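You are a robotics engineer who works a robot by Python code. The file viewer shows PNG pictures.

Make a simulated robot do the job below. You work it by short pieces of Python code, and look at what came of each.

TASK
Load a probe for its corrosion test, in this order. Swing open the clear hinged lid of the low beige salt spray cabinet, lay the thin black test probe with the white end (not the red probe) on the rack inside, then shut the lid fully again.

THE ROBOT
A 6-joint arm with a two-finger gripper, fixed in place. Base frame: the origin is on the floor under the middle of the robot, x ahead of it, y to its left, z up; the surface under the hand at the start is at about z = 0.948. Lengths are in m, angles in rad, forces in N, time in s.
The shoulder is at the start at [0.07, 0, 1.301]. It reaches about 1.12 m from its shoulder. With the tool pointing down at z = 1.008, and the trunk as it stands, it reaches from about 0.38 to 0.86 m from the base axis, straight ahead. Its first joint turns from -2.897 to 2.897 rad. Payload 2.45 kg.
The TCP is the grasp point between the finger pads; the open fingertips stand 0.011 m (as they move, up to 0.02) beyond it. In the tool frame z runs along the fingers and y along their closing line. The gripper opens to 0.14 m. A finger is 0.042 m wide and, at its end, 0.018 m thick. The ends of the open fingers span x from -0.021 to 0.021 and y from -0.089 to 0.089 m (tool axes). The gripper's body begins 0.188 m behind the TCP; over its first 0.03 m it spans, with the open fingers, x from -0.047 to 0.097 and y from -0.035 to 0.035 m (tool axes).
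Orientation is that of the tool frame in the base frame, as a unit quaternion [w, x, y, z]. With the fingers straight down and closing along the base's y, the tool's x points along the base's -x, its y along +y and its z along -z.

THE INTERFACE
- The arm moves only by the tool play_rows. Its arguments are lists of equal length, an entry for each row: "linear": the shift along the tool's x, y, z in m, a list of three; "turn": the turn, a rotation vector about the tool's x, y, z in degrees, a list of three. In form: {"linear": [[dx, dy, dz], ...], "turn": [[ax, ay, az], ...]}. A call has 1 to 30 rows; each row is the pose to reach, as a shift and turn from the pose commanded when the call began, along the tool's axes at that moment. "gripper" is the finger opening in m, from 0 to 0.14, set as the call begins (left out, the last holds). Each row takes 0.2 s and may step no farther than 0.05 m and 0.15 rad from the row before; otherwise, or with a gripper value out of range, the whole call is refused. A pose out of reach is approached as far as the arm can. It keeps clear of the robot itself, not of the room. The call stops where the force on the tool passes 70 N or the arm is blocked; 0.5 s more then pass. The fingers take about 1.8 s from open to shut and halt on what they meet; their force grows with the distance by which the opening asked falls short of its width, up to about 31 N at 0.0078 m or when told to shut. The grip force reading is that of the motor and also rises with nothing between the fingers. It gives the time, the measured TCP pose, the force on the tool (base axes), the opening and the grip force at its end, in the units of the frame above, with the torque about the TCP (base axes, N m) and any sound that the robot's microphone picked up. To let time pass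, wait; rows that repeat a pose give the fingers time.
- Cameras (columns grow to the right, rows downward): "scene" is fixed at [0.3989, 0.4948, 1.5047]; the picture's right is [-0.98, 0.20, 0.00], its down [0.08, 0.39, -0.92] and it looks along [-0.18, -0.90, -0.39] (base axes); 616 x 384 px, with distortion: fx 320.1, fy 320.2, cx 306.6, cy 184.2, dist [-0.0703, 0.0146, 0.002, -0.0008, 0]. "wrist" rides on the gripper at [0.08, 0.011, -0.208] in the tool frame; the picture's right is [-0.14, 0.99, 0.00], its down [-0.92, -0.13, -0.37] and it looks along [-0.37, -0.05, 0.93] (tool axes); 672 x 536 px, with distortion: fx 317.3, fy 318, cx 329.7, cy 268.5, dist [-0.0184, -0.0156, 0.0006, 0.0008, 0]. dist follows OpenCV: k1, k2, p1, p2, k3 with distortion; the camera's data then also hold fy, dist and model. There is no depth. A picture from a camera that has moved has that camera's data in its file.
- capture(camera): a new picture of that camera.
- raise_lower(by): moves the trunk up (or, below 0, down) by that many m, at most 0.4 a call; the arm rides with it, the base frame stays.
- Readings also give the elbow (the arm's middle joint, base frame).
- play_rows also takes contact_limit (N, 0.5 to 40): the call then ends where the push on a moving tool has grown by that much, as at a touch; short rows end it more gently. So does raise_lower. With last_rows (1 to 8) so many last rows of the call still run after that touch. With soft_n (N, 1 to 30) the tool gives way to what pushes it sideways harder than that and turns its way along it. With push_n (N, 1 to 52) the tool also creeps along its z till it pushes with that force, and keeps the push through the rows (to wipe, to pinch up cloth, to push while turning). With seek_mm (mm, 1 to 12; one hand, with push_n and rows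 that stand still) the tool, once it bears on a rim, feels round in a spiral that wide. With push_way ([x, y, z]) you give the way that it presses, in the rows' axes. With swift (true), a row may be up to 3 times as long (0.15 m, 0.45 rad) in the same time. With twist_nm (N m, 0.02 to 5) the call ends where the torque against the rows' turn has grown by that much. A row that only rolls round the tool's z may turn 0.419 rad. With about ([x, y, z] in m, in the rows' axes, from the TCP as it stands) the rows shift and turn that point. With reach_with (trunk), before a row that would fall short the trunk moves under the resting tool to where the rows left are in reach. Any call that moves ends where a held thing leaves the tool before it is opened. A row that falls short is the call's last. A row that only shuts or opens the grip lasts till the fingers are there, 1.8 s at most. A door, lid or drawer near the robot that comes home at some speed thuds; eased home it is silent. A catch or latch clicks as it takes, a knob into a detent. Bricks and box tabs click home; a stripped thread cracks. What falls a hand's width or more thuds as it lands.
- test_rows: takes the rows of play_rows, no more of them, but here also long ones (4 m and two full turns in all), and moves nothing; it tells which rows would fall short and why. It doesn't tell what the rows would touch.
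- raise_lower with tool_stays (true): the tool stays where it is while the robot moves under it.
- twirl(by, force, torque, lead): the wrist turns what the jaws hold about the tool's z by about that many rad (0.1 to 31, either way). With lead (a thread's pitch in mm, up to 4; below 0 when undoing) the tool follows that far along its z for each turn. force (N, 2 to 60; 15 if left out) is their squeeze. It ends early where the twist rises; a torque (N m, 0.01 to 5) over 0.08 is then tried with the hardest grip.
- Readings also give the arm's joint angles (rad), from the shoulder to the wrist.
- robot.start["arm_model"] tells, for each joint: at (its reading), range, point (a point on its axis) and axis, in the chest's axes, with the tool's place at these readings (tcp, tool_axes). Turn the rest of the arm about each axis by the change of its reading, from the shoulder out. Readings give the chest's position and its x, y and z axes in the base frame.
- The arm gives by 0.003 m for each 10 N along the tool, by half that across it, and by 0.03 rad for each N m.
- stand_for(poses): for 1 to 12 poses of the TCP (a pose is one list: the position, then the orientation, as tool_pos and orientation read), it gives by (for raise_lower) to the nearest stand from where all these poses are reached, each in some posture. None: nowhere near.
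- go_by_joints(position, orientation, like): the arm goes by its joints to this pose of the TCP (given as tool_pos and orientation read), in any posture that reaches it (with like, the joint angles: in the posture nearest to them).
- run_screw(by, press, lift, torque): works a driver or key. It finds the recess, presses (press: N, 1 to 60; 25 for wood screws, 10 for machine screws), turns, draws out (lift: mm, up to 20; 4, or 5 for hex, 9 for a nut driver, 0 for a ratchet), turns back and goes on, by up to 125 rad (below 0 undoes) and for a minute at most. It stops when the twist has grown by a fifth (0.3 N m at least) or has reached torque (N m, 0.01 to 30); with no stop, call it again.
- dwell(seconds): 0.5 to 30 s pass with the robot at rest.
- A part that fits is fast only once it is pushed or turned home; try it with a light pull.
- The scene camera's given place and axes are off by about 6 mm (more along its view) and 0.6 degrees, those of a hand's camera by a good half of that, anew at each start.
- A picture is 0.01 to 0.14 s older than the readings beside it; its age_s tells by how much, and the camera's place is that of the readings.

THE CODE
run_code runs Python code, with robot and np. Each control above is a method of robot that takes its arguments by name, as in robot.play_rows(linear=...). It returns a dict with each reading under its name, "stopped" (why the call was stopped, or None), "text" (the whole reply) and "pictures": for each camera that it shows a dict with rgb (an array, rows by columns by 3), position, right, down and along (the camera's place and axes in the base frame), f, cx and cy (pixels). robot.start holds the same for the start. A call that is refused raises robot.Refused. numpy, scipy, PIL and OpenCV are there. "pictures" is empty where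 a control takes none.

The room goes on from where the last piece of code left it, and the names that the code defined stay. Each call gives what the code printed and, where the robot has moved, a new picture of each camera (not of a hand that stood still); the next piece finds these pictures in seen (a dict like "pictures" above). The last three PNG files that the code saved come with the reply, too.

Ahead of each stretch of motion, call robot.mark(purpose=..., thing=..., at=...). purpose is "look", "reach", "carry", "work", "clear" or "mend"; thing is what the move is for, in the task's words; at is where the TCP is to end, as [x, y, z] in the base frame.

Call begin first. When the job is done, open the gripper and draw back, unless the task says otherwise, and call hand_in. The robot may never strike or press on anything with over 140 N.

Request:
begin()

```text
The code runs in /workdir/runs/start0.
time_s: 0.0
tool_pos: [0.5117, -0.3507, 1.4186]
orientation: [0.0, 0.0, 1.0, 0.0]
contact_force: [-0.2, 0.7, 0.0]
moment: [0.02, 0.02, 0.0]
width: 0.1399
grip_force: 0.1
joint angles: [0.672, 0.361, 0.0, 1.148, 0.0, 1.632, -0.672]
elbow: [0.2125, -0.1158, 1.6781]
trunk travel left (down, up): [-0.111, 0.119]
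chest position: [0.0399, -0.0012, 1.2996]
chest axes: [[1.0, 0.0004, 0.0], [-0.0004, 1.0, 0.0], [0.0, 0.0, 1.0]]
at 0 s; pictures: scene, wrist
```

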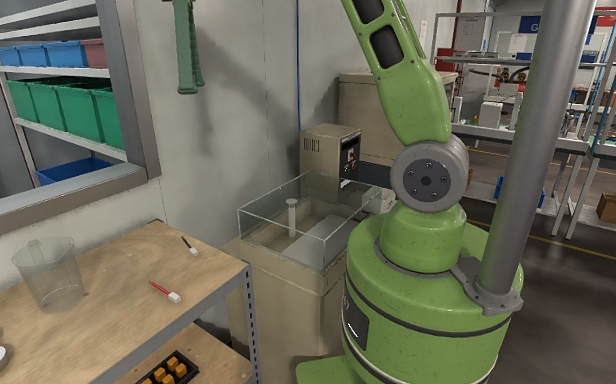

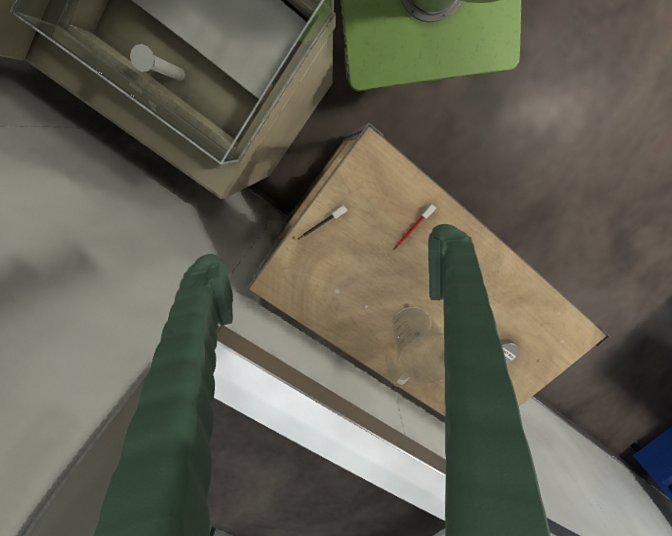

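```python
from PIL import Image
import cv2, pprint
s=robot.start
for k,v in s.items():
    if k!='pictures': print(k, v)
for c,p in s['pictures'].items():
    print(c,{k:(v if k!='rgb' else v.shape) for k,v in p.items()})
P0=s['pictures']
def crop(p,box,sc,name,gamma=1):
    im=Image.fromarray(p['rgb']).crop(box)
    im=im.resize((int(im.width*sc),int(im.height*sc)),Image.BICUBIC)
    if gamma!=1: im=Image.fromarray((255*(np.array(im)/255)**gamma).astype(np.uint8))
    im.save(name)
crop(P0['scene'],(200,110,420,330),5,'a.png')
crop(P0['wrist'],(0,0,360,240),3.5,'b.png')
```

```text
stopped None
text time_s: 0.0
tool_pos: [0.5117, -0.3507, 1.4186]
orientation: [0.0, 0.0, 1.0, 0.0]
contact_force: [-0.2, 0.7, 0.0]
moment: [0.02, 0.02, 0.0]
width: 0.1399
grip_force: 0.1
joint angles: [0.672, 0.361, 0.0, 1.148, 0.0, 1.632, -0.672]
elbow: [0.2125, -0.1158, 1.6781]
trunk travel left (down, up): [-0.111, 0.119]
chest position: [0.0399, -0.0012, 1.2996]
chest axes: [[1.0, 0.0004, 0.0], [-0.0004, 1.0, 0.0], [0.0, 0.0, 1.0]]
time_s 0.0
tool_pos [0.5117, -0.3507, 1.4186]
orientation [0.0, 0.0, 1.0, 0.0]
contact_force [-0.2, 0.7, 0.0]
moment [0.02, 0.02, 0.0]
width 0.1399
grip_force 0.1
joint angles [0.672, 0.361, 0.0, 1.148, 0.0, 1.632, -0.672]
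elbow [0.2125, -0.1158, 1.6781]
trunk travel left (down, up) [-0.111, 0.119]
chest position [0.0399, -0.0012, 1.2996]
chest axes [[1.0, 0.0004, 0.0], [-0.0004, 1.0, 0.0], [0.0, 0.0, 1.0]]
arm_model {'at': [0.6723, 0.36128, 0.0, 1.14808, 0.0, 1.63223, -0.67282], 'range': [[-2.86234, 2.86234], [-1.46608, 2.05949], [0.0, 0.0], [0.03491, 2.56563], [-2.86234, 2.86234], [-2.00713, 2.00713], [-3.00197, 3.00197]], 'point': [[0.03, 0.0, -0.175], [0.03, 0.0, 0.0], [0.0645, -0.0275, 0.1167], [0.1744, -0.1149, 0.375], [0.2684, -0.1898, 0.4225], [0.4723, -0.3521, 0.4386], [0.4723, -0.3521, 0.3686]], 'axis': [[0.0, 0.0, -1.0], [0.6228, 0.7824, 0.0], [0.0, 0.0, 0.0], [0.6228, 0.7824, 0.0], [0.7809, -0.6216, 0.0615], [0.6228, 0.7824, -0.0001], [0.0, -0.0001, -1.0]], 'slides': [False, False, False, False, False, False, False], 'tcp': [0.4723, -0.3521, 0.1186], 'tool_axes': [[-1.0, -0.0005, 0.0], [-0.0005, 1.0, -0.0001], [0.0, -0.0001, -1.0]]}
scene {'position': array([0.3989, 0.4948, 1.5047]), 'right': array([-0.9806,  0.1961,  0.    ]), 'down': array([ 0.0772,  0.3858, -0.9193]), 'along': array([-0.1803, -0.9015, -0.3935]), 'f': 320.1, 'cx': 306.6, 'cy': 184.2, 'fy': 320.2, 'dist': array([-0.0703,  0.0146,  0.002 , -0.0008,  0.    ]), 'model': 'radial', 'age_s': 0.023, 'rgb': (384, 616, 3)}
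wrist {'position': array([ 0.4312, -0.3407,  1.6266]), 'right': array([0.1369, 0.9906, 0.0011]), 'down': array([ 0.9209, -0.1277,  0.3683]), 'along': array([ 0.3651, -0.0494, -0.9297]), 'f': 317.3, 'cx': 329.7, 'cy': 268.5, 'fy': 318.0, 'dist': array([-0.0184, -0.0156,  0.0006,  0.0008,  0.    ]), 'model': 'radial', 'age_s': 0.046, 'rgb': (536, 672, 3)}
at 0 s; pictures: a.png, b.png
```

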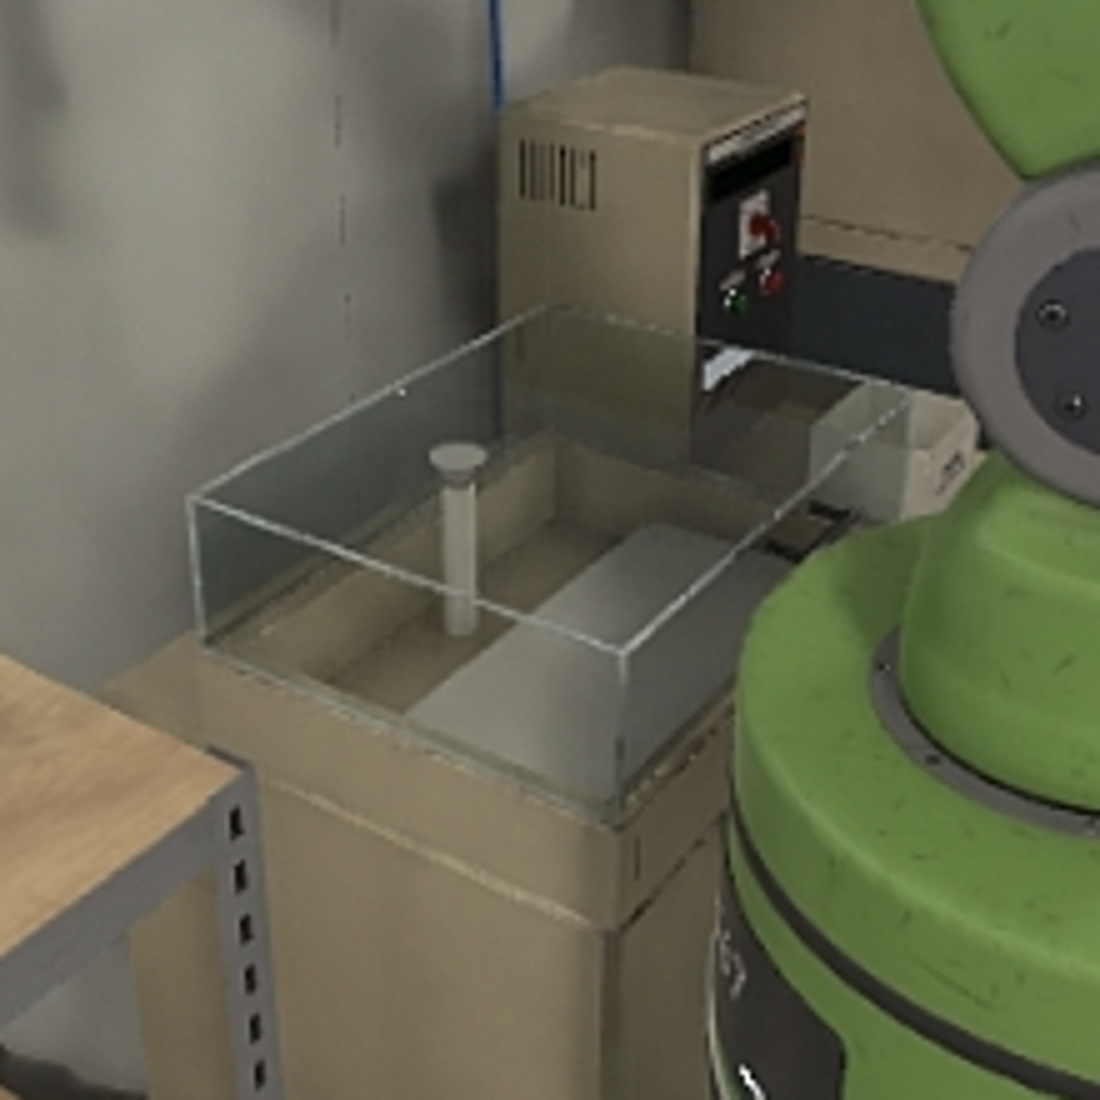

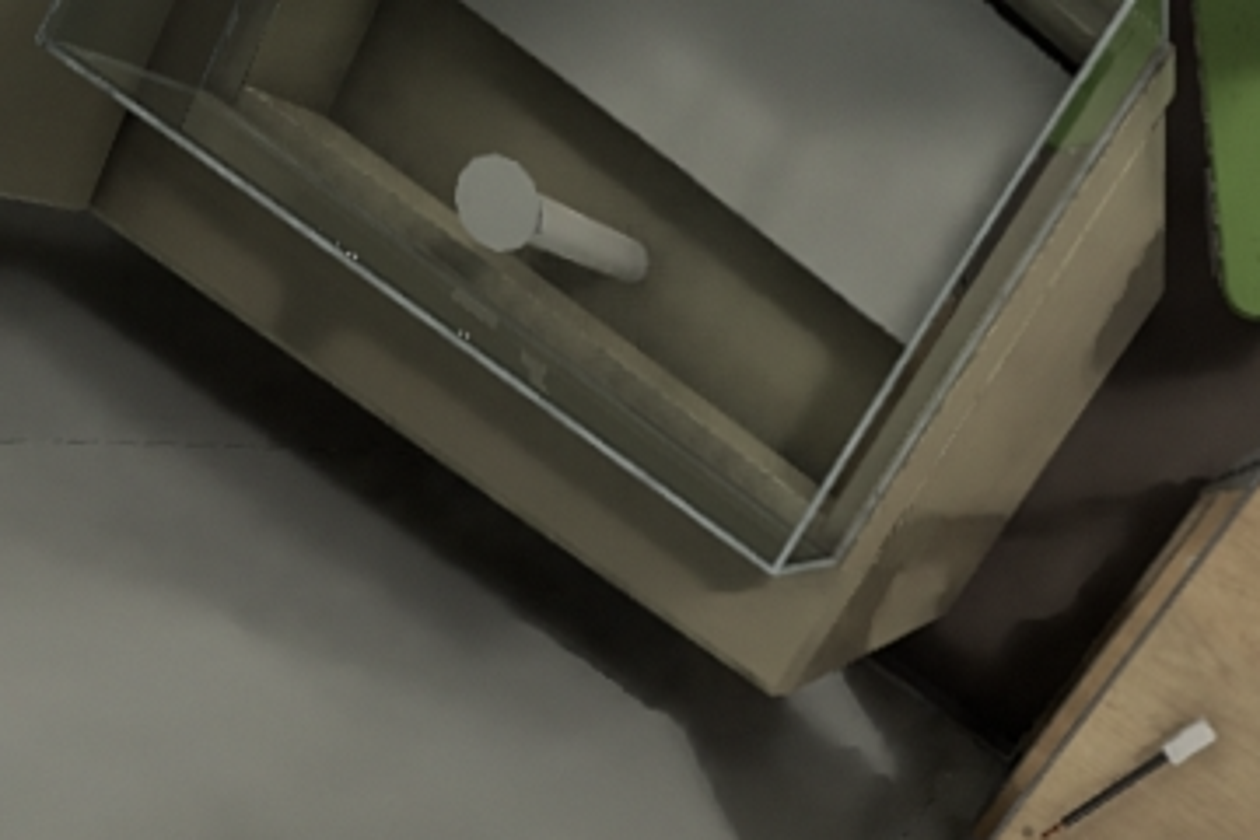

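```python
from scipy.spatial.transform import Rotation as Rot, Slerp
np.set_printoptions(precision=4,suppress=True)
def KK(p): return np.array([[p['f'],0,p['cx']],[0,p['fy'],p['cy']],[0,0,1.]])
def RR(p): return np.array([p['right'],p['down'],p['along']]).T
def ray(p,uv):
    n=cv2.undistortPoints(np.array([[uv]],float),KK(p),np.array(p['dist'],float))[0,0]
    d=RR(p)@np.array([n[0],n[1],1]); return np.array(p['position']),d/np.linalg.norm(d)
def proj(p,X):
    X=np.atleast_2d(X).astype(float); c=(X-p['position'])@RR(p)
    return cv2.projectPoints(c,np.zeros(3),np.zeros(3),KK(p),np.array(p['dist'],float))[0][:,0]
def tri(obs):
    A=np.zeros((3,3));b=np.zeros(3)
    for p,uv in obs:
        o,d=ray(p,uv);M=np.eye(3)-np.outer(d,d);A+=M;b+=M@o
    X=np.linalg.solve(A,b)
    return X,[np.round(proj(p,X)[0]-uv,1) for p,uv in obs]
def onz(p,uv,z):
    o,d=ray(p,uv);return o+d*(z-o[2])/d[2]
def cp(box,sc,x,y): return (box[0]+(x+.5)/sc-.5,box[1]+(y+.5)/sc-.5)
S=lambda x,y:(P0['scene'],cp((200,110),5,x,y)); W=lambda x,y:(P0['wrist'],cp((0,0),3.5,x,y))
for n,o in dict(tbn=[S(192,497),W(776,570)],bbn=[S(204,645),W(833,561)],tbf=[S(548,306),W(43,40)],bfn=[S(620,822),W(1168,50)],fun=[S(458,458),W(496,202)],funb=[S(461,630),W(632,262)]).items():
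    print(n,*tri(o))
crop(P0['scene'],(130,210,270,320),8,'a.png')
crop(P0['wrist'],(280,170,450,270),7,'b.png')
crop(P0['scene'],(320,170,410,250),12,'c.png',0.7)
```

```text
tbn [ 0.4388 -0.557   0.9697] [array([ 0.6, -0.1]), array([0.3, 1.1])]
bbn [ 0.4403 -0.5591  0.8432] [array([ 0.7, -0.1]), array([0.3, 1.1])]
tbf [ 0.109  -0.8825  0.9718] [array([ 0.4, -0.2]), array([0.7, 1.3])]
bfn [ 0.1852 -0.2986  0.8431] [array([-0.1,  0. ]), array([ 0. , -0.1])]
fun [ 0.2264 -0.6785  0.9226] [array([ 0.6, -0.2]), array([0.6, 1.5])]
funb [ 0.2284 -0.6741  0.7596] [array([ 0.4, -0.1]), array([0.3, 0.9])]
at 0 s; pictures: a.png, b.png, c.png
```

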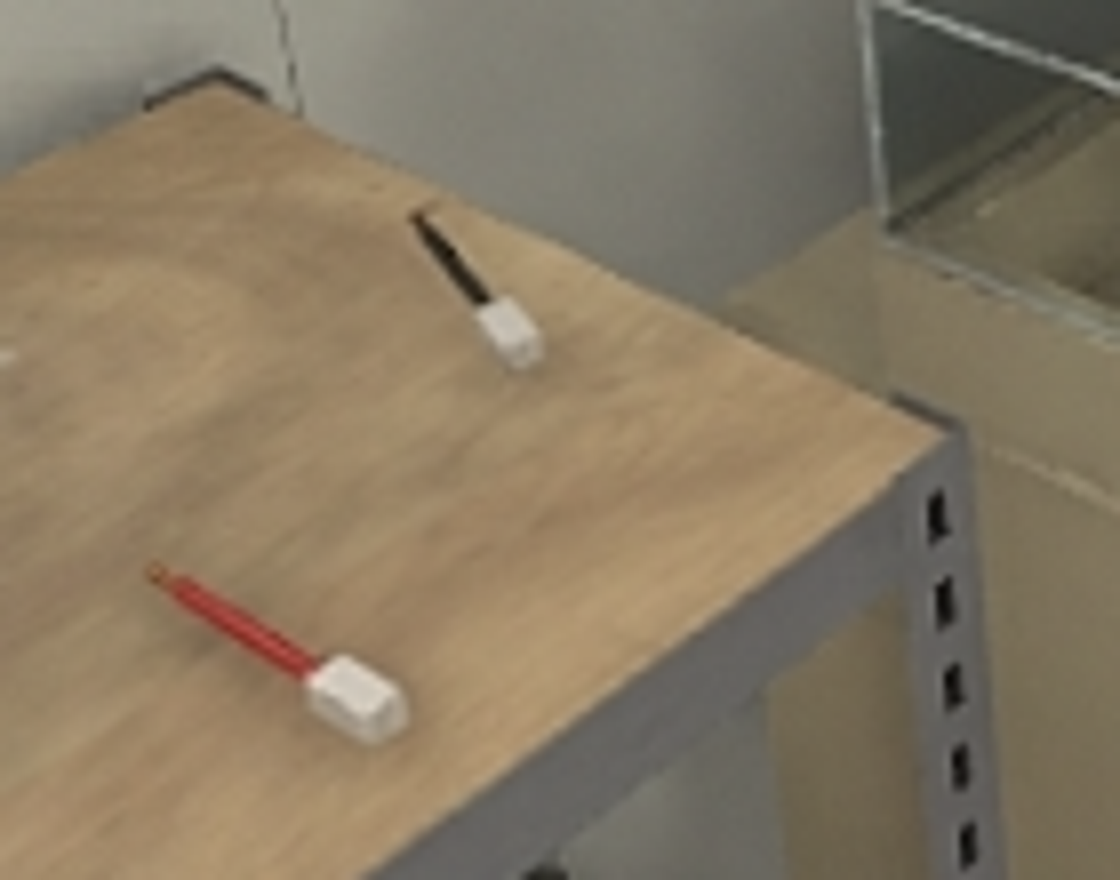

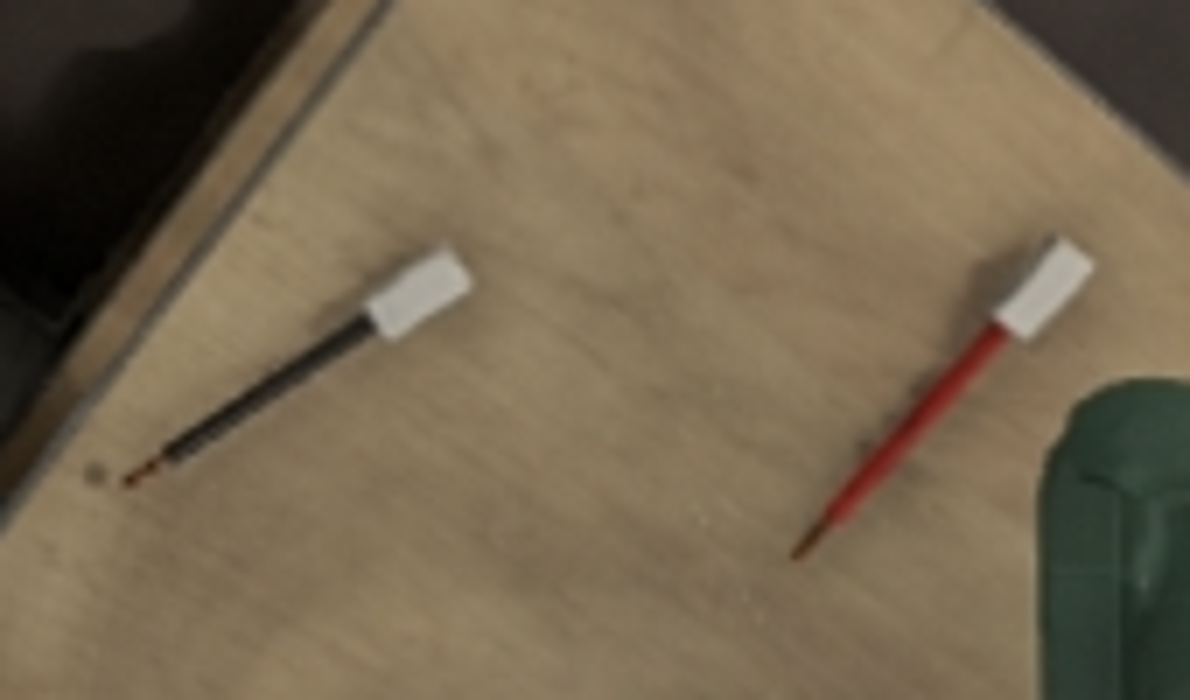

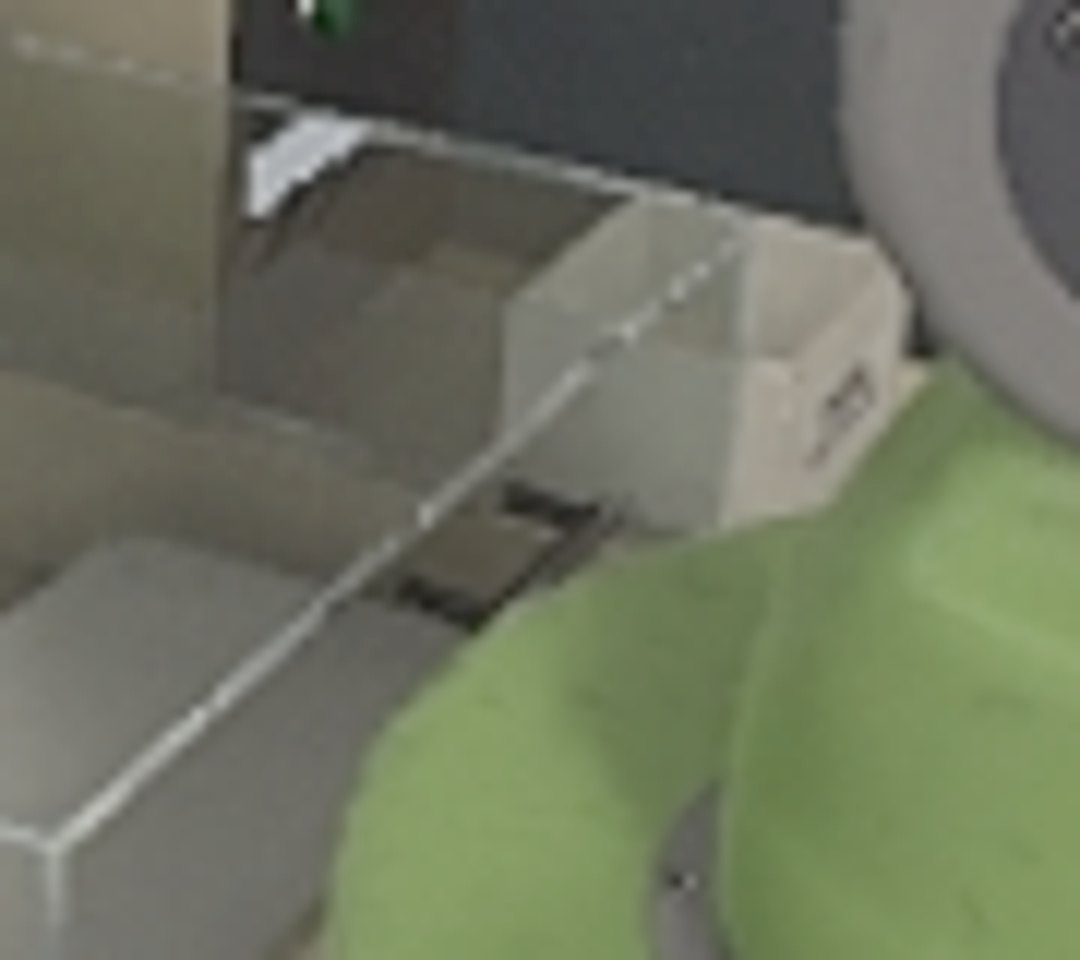

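```python
tbn=np.array([0.4388,-0.557,0.9697]);tbf=np.array([0.109,-0.8825,0.9718])
a=tbf-tbn;a[2]=0;a/=np.linalg.norm(a); f=np.array([a[1],-a[0],0]); up=np.array([0,0,1.])
H=(tbn+tbf)/2;H[2]=0
print(a,f,H)
def loc(X): return np.array([(X-H)@a,(X-H)@f,X[2]])
def wor(l): return H+l[0]*a+l[1]*f+l[2]*up
def onplane(p,uv,X0,n):
    o,d=ray(p,uv);return o+d*((X0-o)@n)/(d@n)
S3=lambda x,y:(P0['scene'],cp((320,170),12,x,y))
print('tfn',loc(onz(*S3(55,848),0.97)),'tff',loc(onz(*S3(752,225),0.97)))
for uv in [(400,590),(505,495)]:
    X=onplane(*S3(*uv),wor([0,0.364,0]),f);print('postbase',loc(X))
    z=X[2]
print('postend',loc(onz(*S3(605,520),z)))
S2=lambda x,y:(P0['scene'],cp((130,210),8,x,y)); W2=lambda x,y:(P0['wrist'],cp((280,170),7,x,y))
print('white',tri([S2(510,322),W2(420,293)]))
print('black end',tri([S2(421,222),W2(168,458)]))
print('red white',tri([S2(357,686),W2(1046,287)]))
print('red end',tri([S2(175,586),W2(835,516)]))
print('table corner',tri([S2(950,430),(P0['wrist'],(369,127))]),tri([S2(218,82),(P0['wrist'],(251,289))]))
for uv in [(500,110),(620,68),(808,95),(700,143)]:
    print('tower',[loc(onz(*S(*uv),z)) for z in (1.1,1.13,1.15)])
print('tower base',loc(onz(*W(92,208),0.76)),loc(onz(*W(778,695),0.76)), loc(tri([W(778,695),S(100,688)])[0]))
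```

```text
[-0.7117 -0.7025  0.    ] [-0.7025  0.7117  0.    ] [ 0.2739 -0.7198  0.    ]
tfn [-0.2332  0.3611  0.97  ] tff [0.2328 0.3601 0.97  ]
postbase [-0.0443  0.364   0.9569]
postbase [0.0269 0.364  0.9567]
postend [0.0291 0.3959 0.9567]
white (array([ 0.5702, -0.3376,  0.9597]), [array([0.9, 0. ]), array([0.2, 1.2])])
black end (array([ 0.6134, -0.422 ,  0.9548]), [array([1.3, 0.1]), array([0.4, 1.9])])
red white (array([ 0.5941, -0.1497,  0.9588]), [array([0.9, 0. ]), array([0.2, 1.1])])
red end (array([ 0.6616, -0.2157,  0.9517]), [array([1.5, 0.1]), array([0.4, 1.6])])
table corner (array([ 0.414 , -0.2595,  0.9476]), [array([ 0.5, -0.1]), array([0.1, 0.7])]) (array([ 0.7253, -0.5679,  0.949 ]), [array([0.6, 0.1]), array([0.2, 0.9])])
tower [array([ 0.4005, -0.1754,  1.1   ]), array([ 0.301 , -0.1049,  1.13  ]), array([ 0.2346, -0.0578,  1.15  ])]
tower [array([ 0.6454, -0.1771,  1.1   ]), array([ 0.5277, -0.1064,  1.13  ]), array([ 0.4492, -0.0593,  1.15  ])]
tower [array([0.6469, 0.0619, 1.1   ]), array([0.5291, 0.1149, 1.13  ]), array([0.4505, 0.1502, 1.15  ])]
tower [array([0.4015, 0.0617, 1.1   ]), array([0.3019, 0.1147, 1.13  ]), array([0.2355, 0.15  , 1.15  ])]
tower base [ 0.3437 -0.1286  0.76  ] [-0.2316 -0.1281  0.76  ] [-0.2322 -0.1311  0.7551]
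at 0 s; pictures: none, as the robot has not moved
```

```python
from scipy.optimize import least_squares
AM=s['arm_model'];chest=np.array(s['chest position'])
def fk(q,ch=None,pts=False):
    ch=chest if ch is None else ch
    R=np.eye(3);t=np.zeros(3);out=[]
    for i in range(7):
        ax=np.array(AM['axis'][i]);p=np.array(AM['point'][i])
        out.append(R@p+t+ch)
        if np.linalg.norm(ax)<.5: continue
        Ri=Rot.from_rotvec(ax/np.linalg.norm(ax)*(q[i]-AM['at'][i])).as_matrix()
        t=t+R@(p-Ri@p);R=R@Ri
    P=R@np.array(AM['tcp'])+t+ch;Rt=R@np.array(AM['tool_axes']).T
    return (P,Rt,out) if pts else (P,Rt)
idx=[0,1,3,4,5,6];rng=np.array(AM['range'])[idx]
def ik(P,Rm,q0,ch=None):
    def full(x): q=np.zeros(7);q[idx]=x;return q
    def e(x):
        p,r=fk(full(x),ch);return np.r_[p-P,0.3*Rot.from_matrix(r@Rm.T).as_rotvec()]
    r=least_squares(e,np.clip(np.array(q0)[idx],rng[:,0]+1e-4,rng[:,1]-1e-4),bounds=(rng[:,0],rng[:,1]))
    return full(r.x),np.linalg.norm(r.fun)
def Rtilt(deg,sg=-1):
    t=np.radians(deg);z=-up*np.cos(t)-f*np.sin(t);x=sg*a;y=np.cross(z,x);return np.array([x,y,z]).T
def q2R(q): return Rot.from_quat([q[1],q[2],q[3],q[0]]).as_matrix()
def R2q(R): x,y,z,w=Rot.from_matrix(R).as_quat();return [w,x,y,z]
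def handle(th,h0=(0.40,0.953),hg=(0,0.843)):
    t=np.radians(th);d=np.array(h0)-hg
    return wor([0,hg[0]+d[0]*np.cos(t)-d[1]*np.sin(t),hg[1]+d[0]*np.sin(t)+d[1]*np.cos(t)])
def interp(P0_,R0,P1,R1,n):
    sl=Slerp([0,1],Rot.from_matrix([R0,R1]));return [(P0_+(P1-P0_)*u,sl(u).as_matrix()) for u in np.linspace(0,1,n+1)[1:]]
Pc=np.array(s['tool_pos']);Rc=q2R(s['orientation'])
for sg in (-1,1):
  for t0,t1 in((30,30),(45,30),(60,25)):
    print('sg',sg,t0,t1)
    q=np.array(s['joint angles'])
    R=Rtilt(t0,sg)
    for P,Rm in interp(Pc,Rc,handle(0)-0.1*R[:,2],R,15): q,e=ik(P,Rm,q)
    print('pre',q,round(e,4),fk(q,pts=True)[2][5])
    for th in (0,20,40,60,80,100):
        q,e=ik(handle(th),Rtilt(t0+(t1-t0)*th/100,sg),q);print(th,q,round(e,4),fk(q,pts=True)[2][5])
```

```text
sg -1 30 30
pre [ 2.2389  0.4018  0.      2.4087  1.1481  0.5752 -0.9358] 0.0 [-0.1546 -0.2856  1.3167]
0 [ 2.1051  0.6515  0.      2.3649  1.6086  0.505  -1.3185] 0.0 [-0.1195 -0.3212  1.2301]
20 [ 1.9522  0.3351  0.      2.3122  1.0967  0.5413 -0.5655] 0.0 [-0.0761 -0.3651  1.3603]
40 [1.7384 0.2344 0.     2.0897 0.7543 0.6341 0.0461] 0.0 [-0.0041 -0.4381  1.4615]
60 [1.5367 0.3425 0.     1.7496 0.538  0.7226 0.4762] 0.0 [ 0.0879 -0.5313  1.5215]
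80 [1.3849 0.5983 0.     1.3056 0.3884 0.8298 0.7732] 0.0 [ 0.1888 -0.6335  1.5331]
100 [1.2829 1.0271 0.     0.6103 0.2753 1.05   0.9976] 0.0 [ 0.2864 -0.7324  1.4949]
sg -1 45 30
pre [ 2.4797  0.5883  0.      2.4011  1.3083  0.8142 -1.3621] 0.0 [-0.2157 -0.2237  1.25  ]
0 [ 2.2837  0.7911  0.      2.3593  1.6587  0.7861 -1.5832] 0.0 [-0.166  -0.274   1.1793]
20 [ 2.0853  0.4053  0.      2.3757  1.4307  0.7074 -1.0213] 0.0 [-0.1141 -0.3266  1.321 ]
40 [ 1.8184  0.2363  0.      2.183   1.1071  0.6459 -0.3494] 0.0 [-0.0332 -0.4086  1.433 ]
60 [1.5741 0.3178 0.     1.8391 0.7515 0.652  0.2551] 0.0 [ 0.0682 -0.5113  1.5033]
80 [1.3975 0.5738 0.     1.3707 0.4654 0.7626 0.6965] 0.0 [ 0.1788 -0.6234  1.5244]
100 [1.2829 1.0271 0.     0.6103 0.2753 1.05   0.9976] 0.0 [ 0.2864 -0.7324  1.4949]
sg -1 60 25
pre [ 2.657   0.8411  0.      2.3035  1.2782  1.0463 -1.574 ] 0.0 [-0.2626 -0.1762  1.163 ]
0 [ 2.4249  0.9775  0.      2.2864  1.5796  1.0439 -1.712 ] 0.0 [-0.2018 -0.2378  1.113 ]
20 [ 2.1948  0.5175  0.      2.401   1.5669  0.9065 -1.2899] 0.0 [-0.1432 -0.2971  1.2757]
40 [ 1.8791  0.2594  0.      2.245   1.3477  0.7115 -0.6322] 0.0 [-0.0534 -0.3881  1.4066]
60 [1.5928 0.3098 0.     1.8811 0.8742 0.6298 0.1271] 0.0 [ 0.0588 -0.5019  1.4931]
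80 [1.3933 0.5816 0.     1.3495 0.4384 0.7844 0.7235] 0.0 [ 0.1821 -0.6267  1.5274]
100 [1.2679 1.216  0.     0.2001 0.2007 1.3245 1.0867] 0.0053 [ 0.3017 -0.7431  1.5053]
sg 1 30 30
pre [ 1.9338  0.2891  0.      2.3229  0.444   0.4529 -3.002 ] 0.1021 [-0.0671 -0.3617  1.3758]
0 [ 1.8204  0.542   0.      2.2208  0.5132  0.3218 -3.002 ] 0.1111 [-0.0359 -0.4161  1.2934]
20 [ 1.7923  0.2894  0.      2.2148  0.5877  0.5068 -3.002 ] 0.0633 [-0.022  -0.4088  1.4022]
40 [ 1.7176  0.2327  0.      2.0691  0.6858  0.639  -3.002 ] 0.0098 [ 0.0044 -0.444   1.4687]
60 [ 1.5367  0.3426  0.      1.7494  0.538   0.7227 -2.6652] 0.0 [ 0.0879 -0.5313  1.5215]
80 [ 1.3848  0.5983  0.      1.3054  0.3884  0.8299 -2.3683] 0.0 [ 0.1888 -0.6336  1.5332]
100 [ 1.2829  1.0274  0.      0.6098  0.2752  1.0503 -2.1439] 0.0 [ 0.2864 -0.7324  1.495 ]
sg 1 45 30
pre [ 1.963   0.2713  0.      2.3299  0.5074  0.4669 -3.002 ] 0.1806 [-0.0762 -0.3542  1.381 ]
0 [ 1.8291  0.5124  0.      2.1975  0.5858  0.3767 -3.002 ] 0.1827 [-0.0415 -0.4227  1.3106]
20 [ 1.7917  0.2559  0.      2.2218  0.664   0.5135 -3.002 ] 0.1179 [-0.0205 -0.4034  1.4142]
40 [ 1.7139  0.2096  0.      2.0846  0.7509  0.6231 -3.002 ] 0.0496 [ 0.0071 -0.4368  1.474 ]
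60 [ 1.574   0.3178  0.      1.839   0.7514  0.6521 -2.8863] 0.0 [ 0.0682 -0.5114  1.5033]
80 [ 1.3975  0.5739  0.      1.3705  0.4654  0.7627 -2.445 ] 0.0 [ 0.1788 -0.6234  1.5244]
100 [ 1.2829  1.0274  0.      0.6098  0.2752  1.0503 -2.1439] 0.0 [ 0.2864 -0.7324  1.495 ]
sg 1 60 25
pre [ 2.0028  0.2779  0.      2.3086  0.5785  0.511  -3.002 ] 0.2588 [-0.093  -0.3545  1.3834]
0 [ 1.8523  0.487   0.      2.1665  0.6671  0.4508 -3.002 ] 0.2532 [-0.054  -0.4292  1.3282]
20 [ 1.7963  0.2233  0.      2.2267  0.7353  0.5286 -3.002 ] 0.1676 [-0.0212 -0.3979  1.4262]
40 [ 1.7126  0.1916  0.      2.0944  0.8005  0.616  -3.002 ] 0.0805 [ 0.0084 -0.4316  1.4789]
60 [ 1.5908  0.31    0.      1.8775  0.8642  0.6309 -3.002 ] 0.0013 [ 0.0598 -0.5026  1.4942]
80 [ 1.3933  0.5816  0.      1.3493  0.4383  0.7845 -2.4179] 0.0 [ 0.1821 -0.6267  1.5274]
100 [ 1.2679  1.216   0.      0.2001  0.2007  1.3244 -2.0548] 0.0053 [ 0.3017 -0.7431  1.5054]
at 0 s; pictures: none, as the robot has not moved
```

```python
cmd=[Pc.copy(),Rc.copy()]
last=s
def rows(poses):
    P,R=cmd
    return dict(linear=[(R.T@(p-P)).tolist() for p,r in poses],turn=[np.degrees(Rot.from_matrix(R.T@r).as_rotvec()).tolist() for p,r in poses])
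def show(r):
    P=np.array(r['tool_pos']);F=np.array(r['contact_force']);M=np.array(r['moment'])
    print('t',r['time_s'],'stop',r['stopped'],'P',P,'loc',loc(P),'F(a,f,z)',np.round([F@a,F@f,F[2]],1),'M',np.round([M@a,M@f,M[2]],2),'w',r['width'],'g',r['grip_force'],'q',r['joint angles'])
    for l in r['text'].split('\n'):
        if l.split(':')[0] not in ('time_s','tool_pos','orientation','contact_force','moment','width','grip_force','joint angles','elbow','trunk travel left (down, up)','chest position','chest axes'): print('   >',l)
def play(poses,**kw):
    global last
    r=robot.play_rows(**rows(poses),**kw);last=r
    if r['stopped']: cmd[:]=[np.array(r['tool_pos']),q2R(r['orientation'])]
    else: cmd[:]=[poses[-1][0].copy(),poses[-1][1].copy()]
    show(r);print('   err',np.array(r['tool_pos'])-poses[-1][0],np.degrees(Rot.from_matrix(q2R(r['orientation'])@poses[-1][1].T).as_rotvec()))
    return r
def ease(n,k=0.5):
    u=np.linspace(0,1,n+1)[1:];return (1-k)*u+k*(3*u**2-2*u**3)
def bez(pts,R1,n,k=0.5,R0=None):
    R0=cmd[1] if R0 is None else R0
    sl=Slerp([0,1],Rot.from_matrix([R0,R1]));out=[]
    for u in ease(n,k):
        u=min(u,1.);Q=[np.array(p) for p in pts]
        while len(Q)>1: Q=[Q[i]*(1-u)+Q[i+1]*u for i in range(len(Q)-1)]
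        out.append((Q[0],sl(u).as_matrix()))
    return out
def steps(poses):
    pp=[tuple(cmd)]+poses
    return max(np.linalg.norm(pp[i+1][0]-pp[i][0]) for i in range(len(poses))),max(Rot.from_matrix(pp[i+1][1]@pp[i][1].T).magnitude() for i in range(len(poses)))
R1=Rtilt(45);P1=handle(0)-0.09*R1[:,2]+0.03*up
path=bez([cmd[0],[0.2,-0.5,1.3],P1],R1,24)
print(steps(path),P1)
t=robot.test_rows(**rows(path));print(t['text'])
```

```text
(np.float64(0.03520970891519427), 0.1261186867518463) [-0.0518 -0.3898  1.0466]
every row is in reach
at 0 s; pictures: scene, wrist
```

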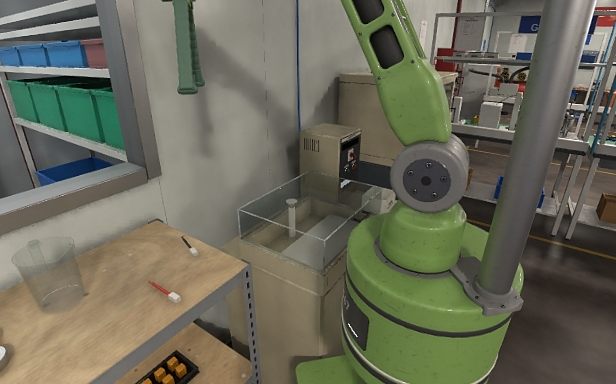

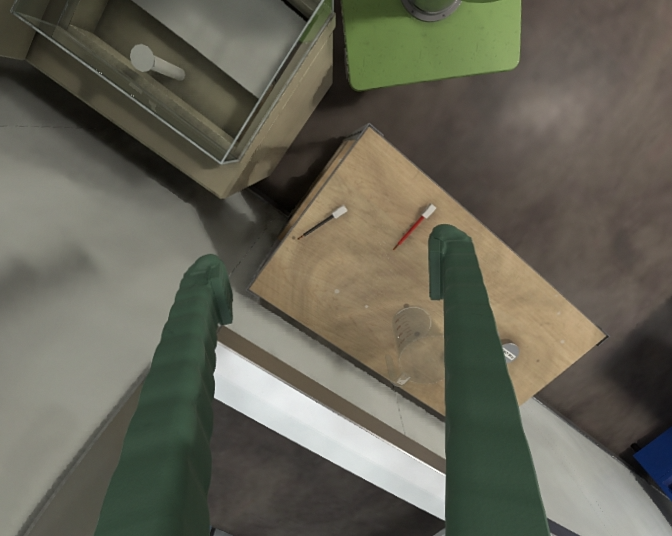

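```python
robot.mark(purpose="reach",thing="handle of the clear hinged lid",at=handle(0).tolist())
r=play(path,gripper=0.04)
```

```text
t 5.3 stop None P [-0.0513 -0.3911  1.048 ] loc [0.0006 0.4623 1.048 ] F(a,f,z) [-0.9 -0.3 -0.5] M [-0.02  0.01 -0.01] w 0.0402 g 0.1 q [2.456, 0.531, 0.0, 2.402, 1.278, 0.831, -1.285]
   > joints allow a turn about the tool's z of: [4.189, -1.745]
   err [ 0.0005 -0.0013  0.0014] [-0.1563 -0.0867  0.204 ]
at 5 s; pictures: scene, wrist
```

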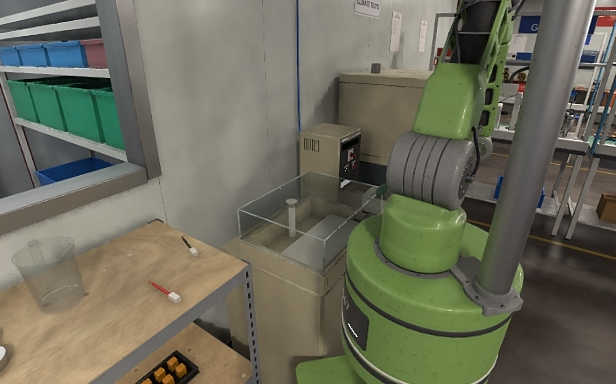

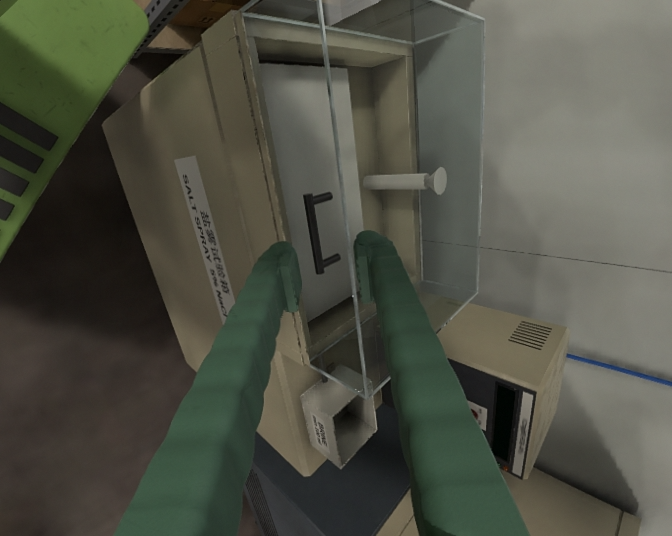

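```python
PA=seen
print({k:v for k,v in PA['wrist'].items() if k!='rgb'}, PA['scene']['position'], last['chest position'])
crop(PA['wrist'],(280,175,370,290),10,'a.png',0.7)
crop(PA['wrist'],(220,0,500,120),5,'b.png',0.8)
crop(PA['wrist'],(280,250,500,420),6,'c.png',0.8)
```

```text
{'position': array([-0.094 , -0.2366,  1.2014]), 'right': array([ 0.3933, -0.5935,  0.7022]), 'down': array([-0.9018, -0.398 ,  0.1687]), 'along': array([ 0.1793, -0.6995, -0.6918]), 'f': 317.3, 'cx': 329.7, 'cy': 268.5, 'fy': 318.0, 'dist': array([-0.0184, -0.0156,  0.0006,  0.0008,  0.    ]), 'model': 'radial', 'age_s': 0.047} [0.3989 0.4948 1.5047] [0.0402, -0.0011, 1.2996]
at 5 s; pictures: a.png, b.png, c.png
```

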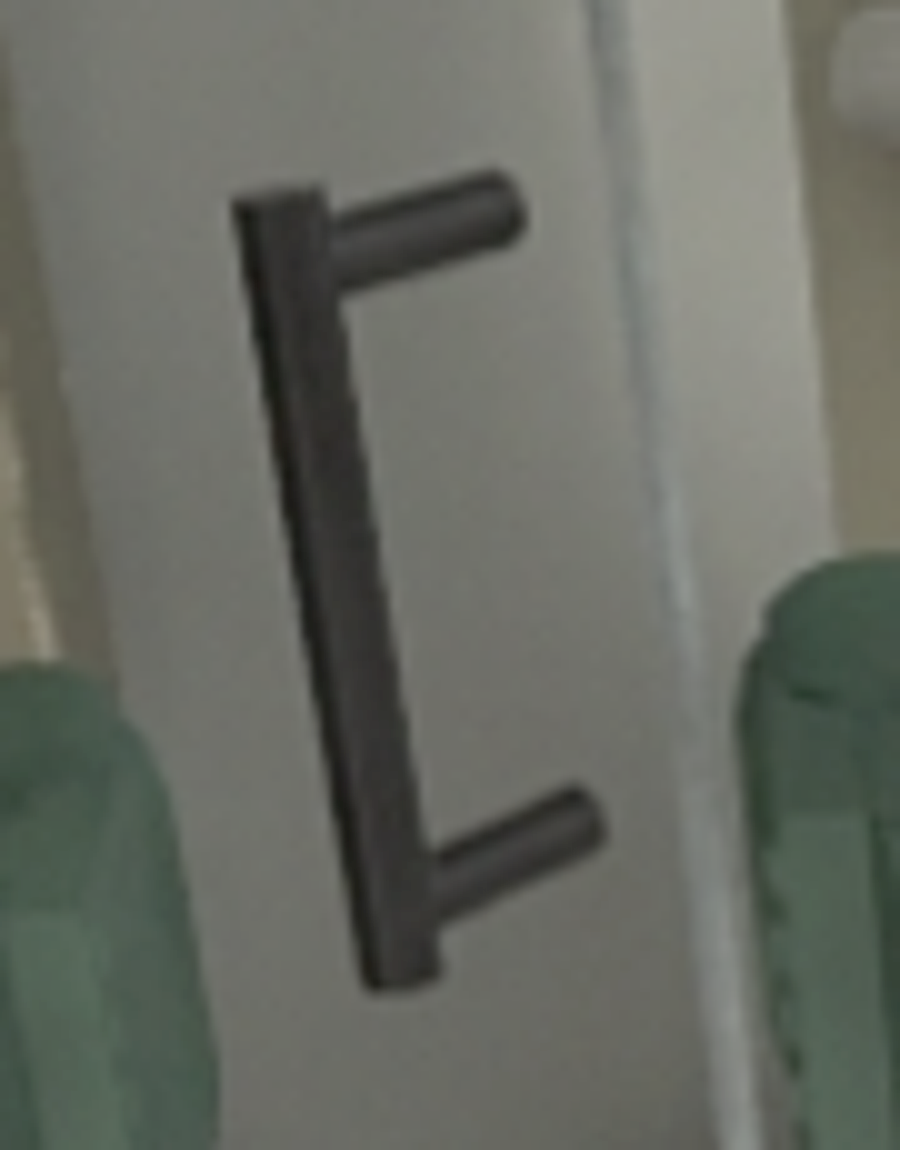

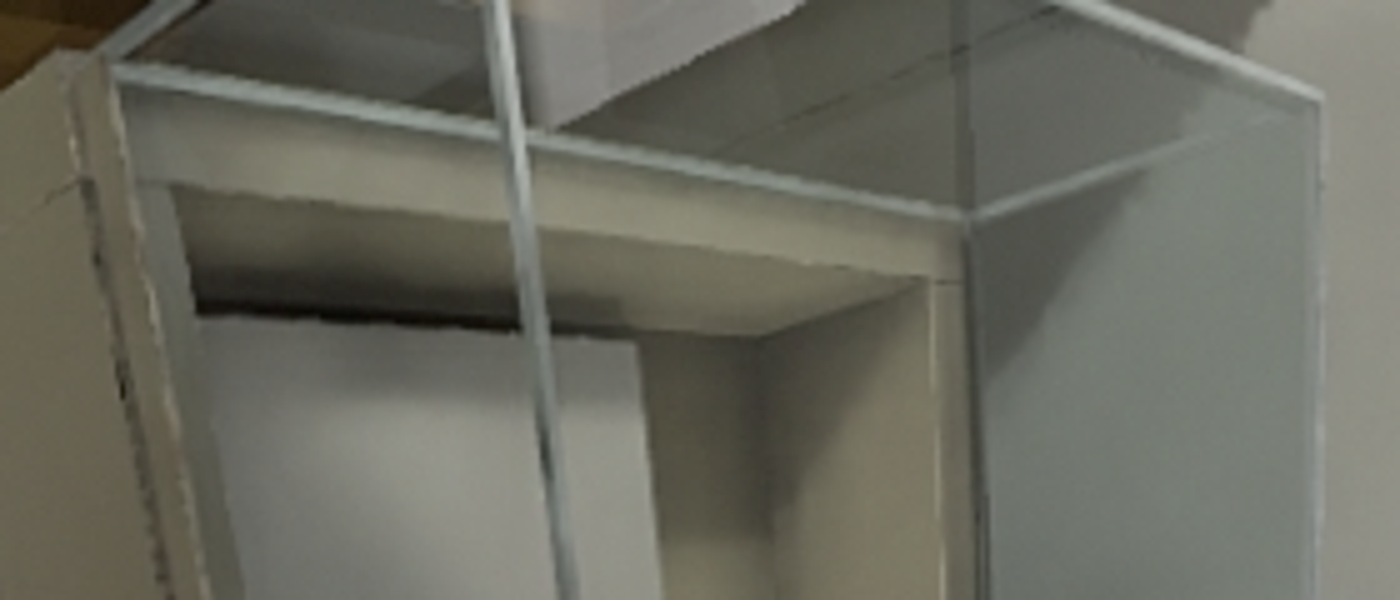

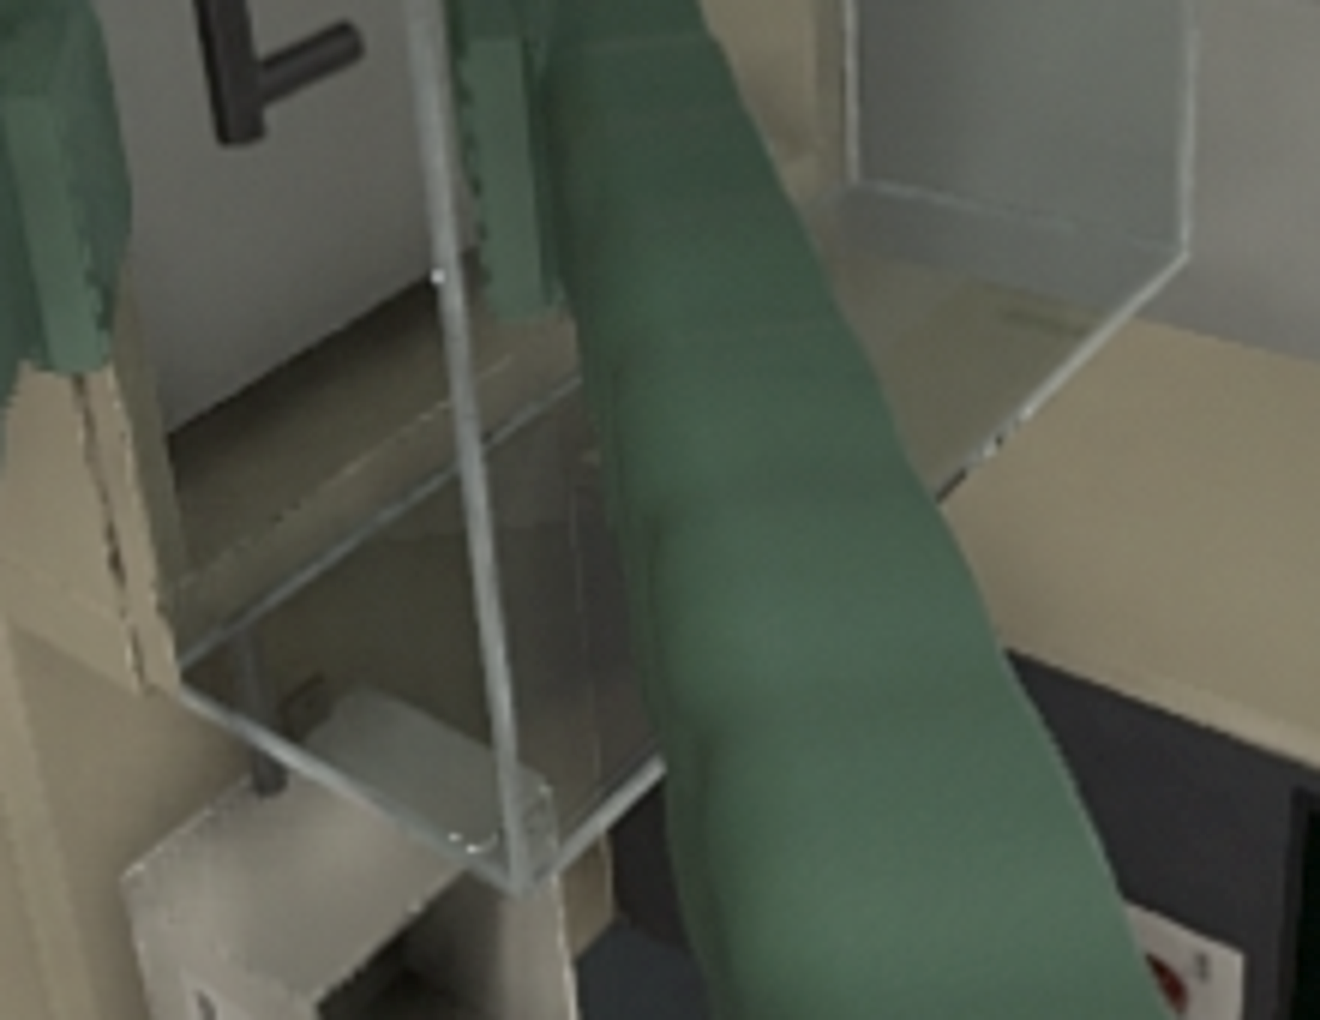

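```python
Aa=lambda x,y:(PA['wrist'],cp((280,175),10,x,y));Ab=lambda x,y:(PA['wrist'],cp((220,0),5,x,y));Ac=lambda x,y:(PA['wrist'],cp((280,250),6,x,y))
def corr(p,c):
    R=RR(p);q=dict(p);q['position']=np.array(p['position'])+R@c[:3];R2=R@Rot.from_rotvec(c[3:6]).as_matrix()
    q['right'],q['down'],q['along']=R2.T;return q
par0=dict(x=H[0],y=H[1],yaw=np.arctan2(a[1],a[0]),hw=0.232,d=0.362,zb=0.843,zt=0.971,hs=0.036,ho=0.035,hz=0.953,hl=0.045,rw=.19,rf=.15,rz=.79,zf=.76,iw=.2,i0=.03)
def Wd(p,l):
    aa=np.array([np.cos(p['yaw']),np.sin(p['yaw']),0]);ff=np.array([aa[1],-aa[0],0]);return np.array([p['x'],p['y'],0])+l[0]*aa+l[1]*ff+l[2]*up
model=[(lambda p:Wd(p,[-p['hw'],0,p['zt']]),[S(192,497),W(776,570),Ab(1320,98)]),
(lambda p:Wd(p,[-p['hw'],0,p['zb']]),[S(204,645),W(833,561),Ab(972,216)]),
(lambda p:Wd(p,[p['hw'],0,p['zt']]),[S(548,306),W(43,40),Ac(1185,256)]),
(lambda p:Wd(p,[p['hw'],0,p['zb']]),[Ac(853,183)]),
(lambda p:Wd(p,[-p['hw'],p['d'],p['zb']]),[S(620,822),W(1168,50),Ab(104,60)]),
(lambda p:Wd(p,[-p['hw'],p['d'],p['zt']]),[S3(55,848)]),
(lambda p:Wd(p,[p['hw'],p['d'],p['zt']]),[S3(752,225),Ac(521,888)]),
(lambda p:Wd(p,[p['hw'],p['d'],p['zb']]),[Ac(175,685)]),
(lambda p:Wd(p,[-p['hs'],p['d']+.002,p['hz']]),[S3(400,590),Aa(500,207)]),
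(lambda p:Wd(p,[p['hs'],p['d']+.002,p['hz']]),[S3(505,495),Aa(585,816)]),
(lambda p:Wd(p,[p['hs'],p['d']+p['ho'],p['hz']]),[S3(603,520),Aa(392,915)]),
(lambda p:Wd(p,[-p['hs'],p['d']+p['ho'],p['hz']]),[Aa(290,270)]),
(lambda p:Wd(p,[-p['hl'],p['d']+p['ho'],p['hz']]),[Aa(279,193)]),
(lambda p:Wd(p,[p['hl'],p['d']+p['ho'],p['hz']]),[Aa(402,980)]),
(lambda p:Wd(p,[-p['rw'],p['rf'],p['rz']]),[Ab(638,343)]),
(lambda p:Wd(p,[p['rw'],p['rf'],p['rz']]),[S3(125,535)]),
(lambda p:Wd(p,[-p['iw'],p['i0'],p['zf']]),[Ab(760,336)]),
(lambda p:Wd(p,[p['iw'],p['i0'],p['zf']]),[S(556,520)]),
(lambda p:Wd(p,[-p['iw'],p['i0'],p['zb']]),[Ab(930,280)]),
(lambda p:Wd(p,[p['iw'],p['i0'],p['zb']]),[W(245,88),S(556,447)]),
]
free={'fun':[S(458,458),W(496,202),(PA['wrist'],(439.5,180))],'white':[S2(510,322),W2(420,293)],'rwhite':[S2(357,686),W2(1046,287)],'tc':[S2(950,430),(P0['wrist'],(369,127))],'tc2':[S2(218,82),(P0['wrist'],(251,289))],'bend':[S2(421,222),W2(168,458)]}
def BA(model,free,par0,extra=None,verbose=True):
    keys=list(par0);fk_=list(free)
    x0=np.r_[np.zeros(12),[par0[k] for k in keys],np.concatenate([tri(free[k])[0] for k in fk_])]
    def un(x): return x[:6],x[6:12],dict(zip(keys,x[12:])),dict(zip(fk_,x[12+len(keys):].reshape(-1,3)))
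    def e(x):
        cs,cw,p,F=un(x);out=[]
        for X,obs in [(m(p),o) for m,o in model]+[(F[k],free[k]) for k in fk_]:
            for pic,uv in obs: out+=list((proj(corr(pic,cs if pic['f']>319 else cw),X)[0]-uv)/0.5)
        n=len(out)
        out+=list(cs/np.array([.004,.004,.006,.007,.007,.007]))+list(cw/np.array([.0025,.0025,.0035,.004,.004,.004]))
        if extra: out+=list(extra(p,F))
        return np.array(out)
    r=least_squares(e,x0,loss='soft_l1',f_scale=2,x_scale=0.01)
    sd=np.sqrt(np.diag(np.linalg.pinv(r.jac.T@r.jac)))
    cs,cw,p,F=un(r.x)
    if verbose:
        print(cs,cw);print({k:(round(float(v),4),round(float(d),4)) for (k,v),d in zip(p.items(),sd[12:])});print(F);print(np.round(r.fun*.5,1))
    return cs,cw,p,F
ex=lambda p,F:[(F['tc'][2]-.948)/.002,(F['tc2'][2]-.948)/.002]
cs,cw,pm,Fp=BA(model,free,par0,ex)
```

```text
[ 0.0012  0.0051  0.0094  0.0065  0.0018 -0.0064] [ 0.0021 -0.0003  0.0024  0.0052 -0.0016 -0.007 ]
{'x': (0.2703, 0.0011), 'y': (-0.7224, 0.0023), 'yaw': (-2.3544, 0.0033), 'hw': (0.2352, 0.0012), 'd': (0.3584, 0.0017), 'zb': (0.8474, 0.0023), 'zt': (0.9708, 0.0021), 'hs': (0.0349, 0.0004), 'ho': (0.0328, 0.0006), 'hz': (0.9535, 0.0022), 'hl': (0.0427, 0.0005), 'rw': (0.1984, 0.0016), 'rf': (0.137, 0.0031), 'rz': (0.8025, 0.0038), 'zf': (0.7672, 0.0031), 'iw': (0.2126, 0.0012), 'i0': (0.0239, 0.0018)}
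{'fun': array([ 0.2243, -0.6774,  0.9258]), 'white': array([ 0.5643, -0.3373,  0.9606]), 'rwhite': array([ 0.5872, -0.1505,  0.9593]), 'tc': array([ 0.4092, -0.2605,  0.9485]), 'tc2': array([ 0.7193, -0.5655,  0.9492]), 'bend': array([ 0.6068, -0.421 ,  0.9557])}
[-0.4  0.2  0.4  0.5 -0.4 -0.  -0.2  0.1  1.1  0.2 -0.3 -0.1  0.4  0.4
 -0.6 -0.3 -0.2 -0.4  1.1 -0.  -0.9 -0.5 -0.9 -0.3 -1.6  0.5 -0.2  0.1
 -0.2  0.2  1.  -0.2 -1.1 -0.8  0.7 -0.1  0.3 -0.1  0.3  0.2  0.1  0.3
 -0.1  0.3  0.  -0.3 -0.1 -0.  -0.3 -0.1  0.1 -0.2 -0.1  0.  -0.2 -0.3
 -0.   0.8 -0.1 -0.7  1.6  0.2 -0.5 -3.2  0.1 -1.1  0.   0.   0.8  0.2
  0.5  0.8  0.2  0.   0.   0.1  0.2  0.   0.   0.2 -0.1  0.1 -0.1 -0.
 -0.4  0.3 -0.2 -0.3  0.8  0.1  0.1  0.5  0.2  0.6  0.8  0.5  0.1 -0.5
  0.4 -0.1  0.3  0.6 -0.2 -0.9  0.1  0.3]
at 5 s; pictures: none, as the robot has not moved
```

```python
def setframe(p):
    global a,f,H
    a=np.array([np.cos(p['yaw']),np.sin(p['yaw']),0]);f=np.array([a[1],-a[0],0]);H=np.array([p['x'],p['y'],0])
setframe(pm)
from PIL import ImageDraw
def overlay(p,box,sc,name,lines,gamma=0.7):
    crop(p,box,sc,name,gamma);im=Image.open(name);d=ImageDraw.Draw(im)
    for pts,col in lines:
        uv=(proj(p,np.array(pts))-box[:2]+.5)*sc-.5
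        if len(uv)>1:d.line([tuple(x) for x in uv],fill=col,width=1)
        for x in uv:d.ellipse([x[0]-2,x[1]-2,x[0]+2,x[1]+2],fill=col)
    im.save(name)
Pt=np.array(last['tool_pos']);Rt=q2R(last['orientation'])
T=lambda l:Pt+Rt@np.array(l)
L=[]
for sg in(-1,1):
    L.append(([T([.021,sg*.02,-.02]),T([.021,sg*.02,0]),T([.021,sg*.02,.02]),T([-.021,sg*.02,.02]),T([-.021,sg*.02,0]),T([-.021,sg*.02,-.02]),T([.021,sg*.02,-.02])],'red'))
    L.append(([T([0,sg*.02,.02]),T([0,sg*.038,.02]),T([0,sg*.038,0])],'yellow'))
overlay(corr(PA['wrist'],cw),(240,200,420,340),7,'a.png',L)
```

```text
at 5 s; pictures: a.png
```

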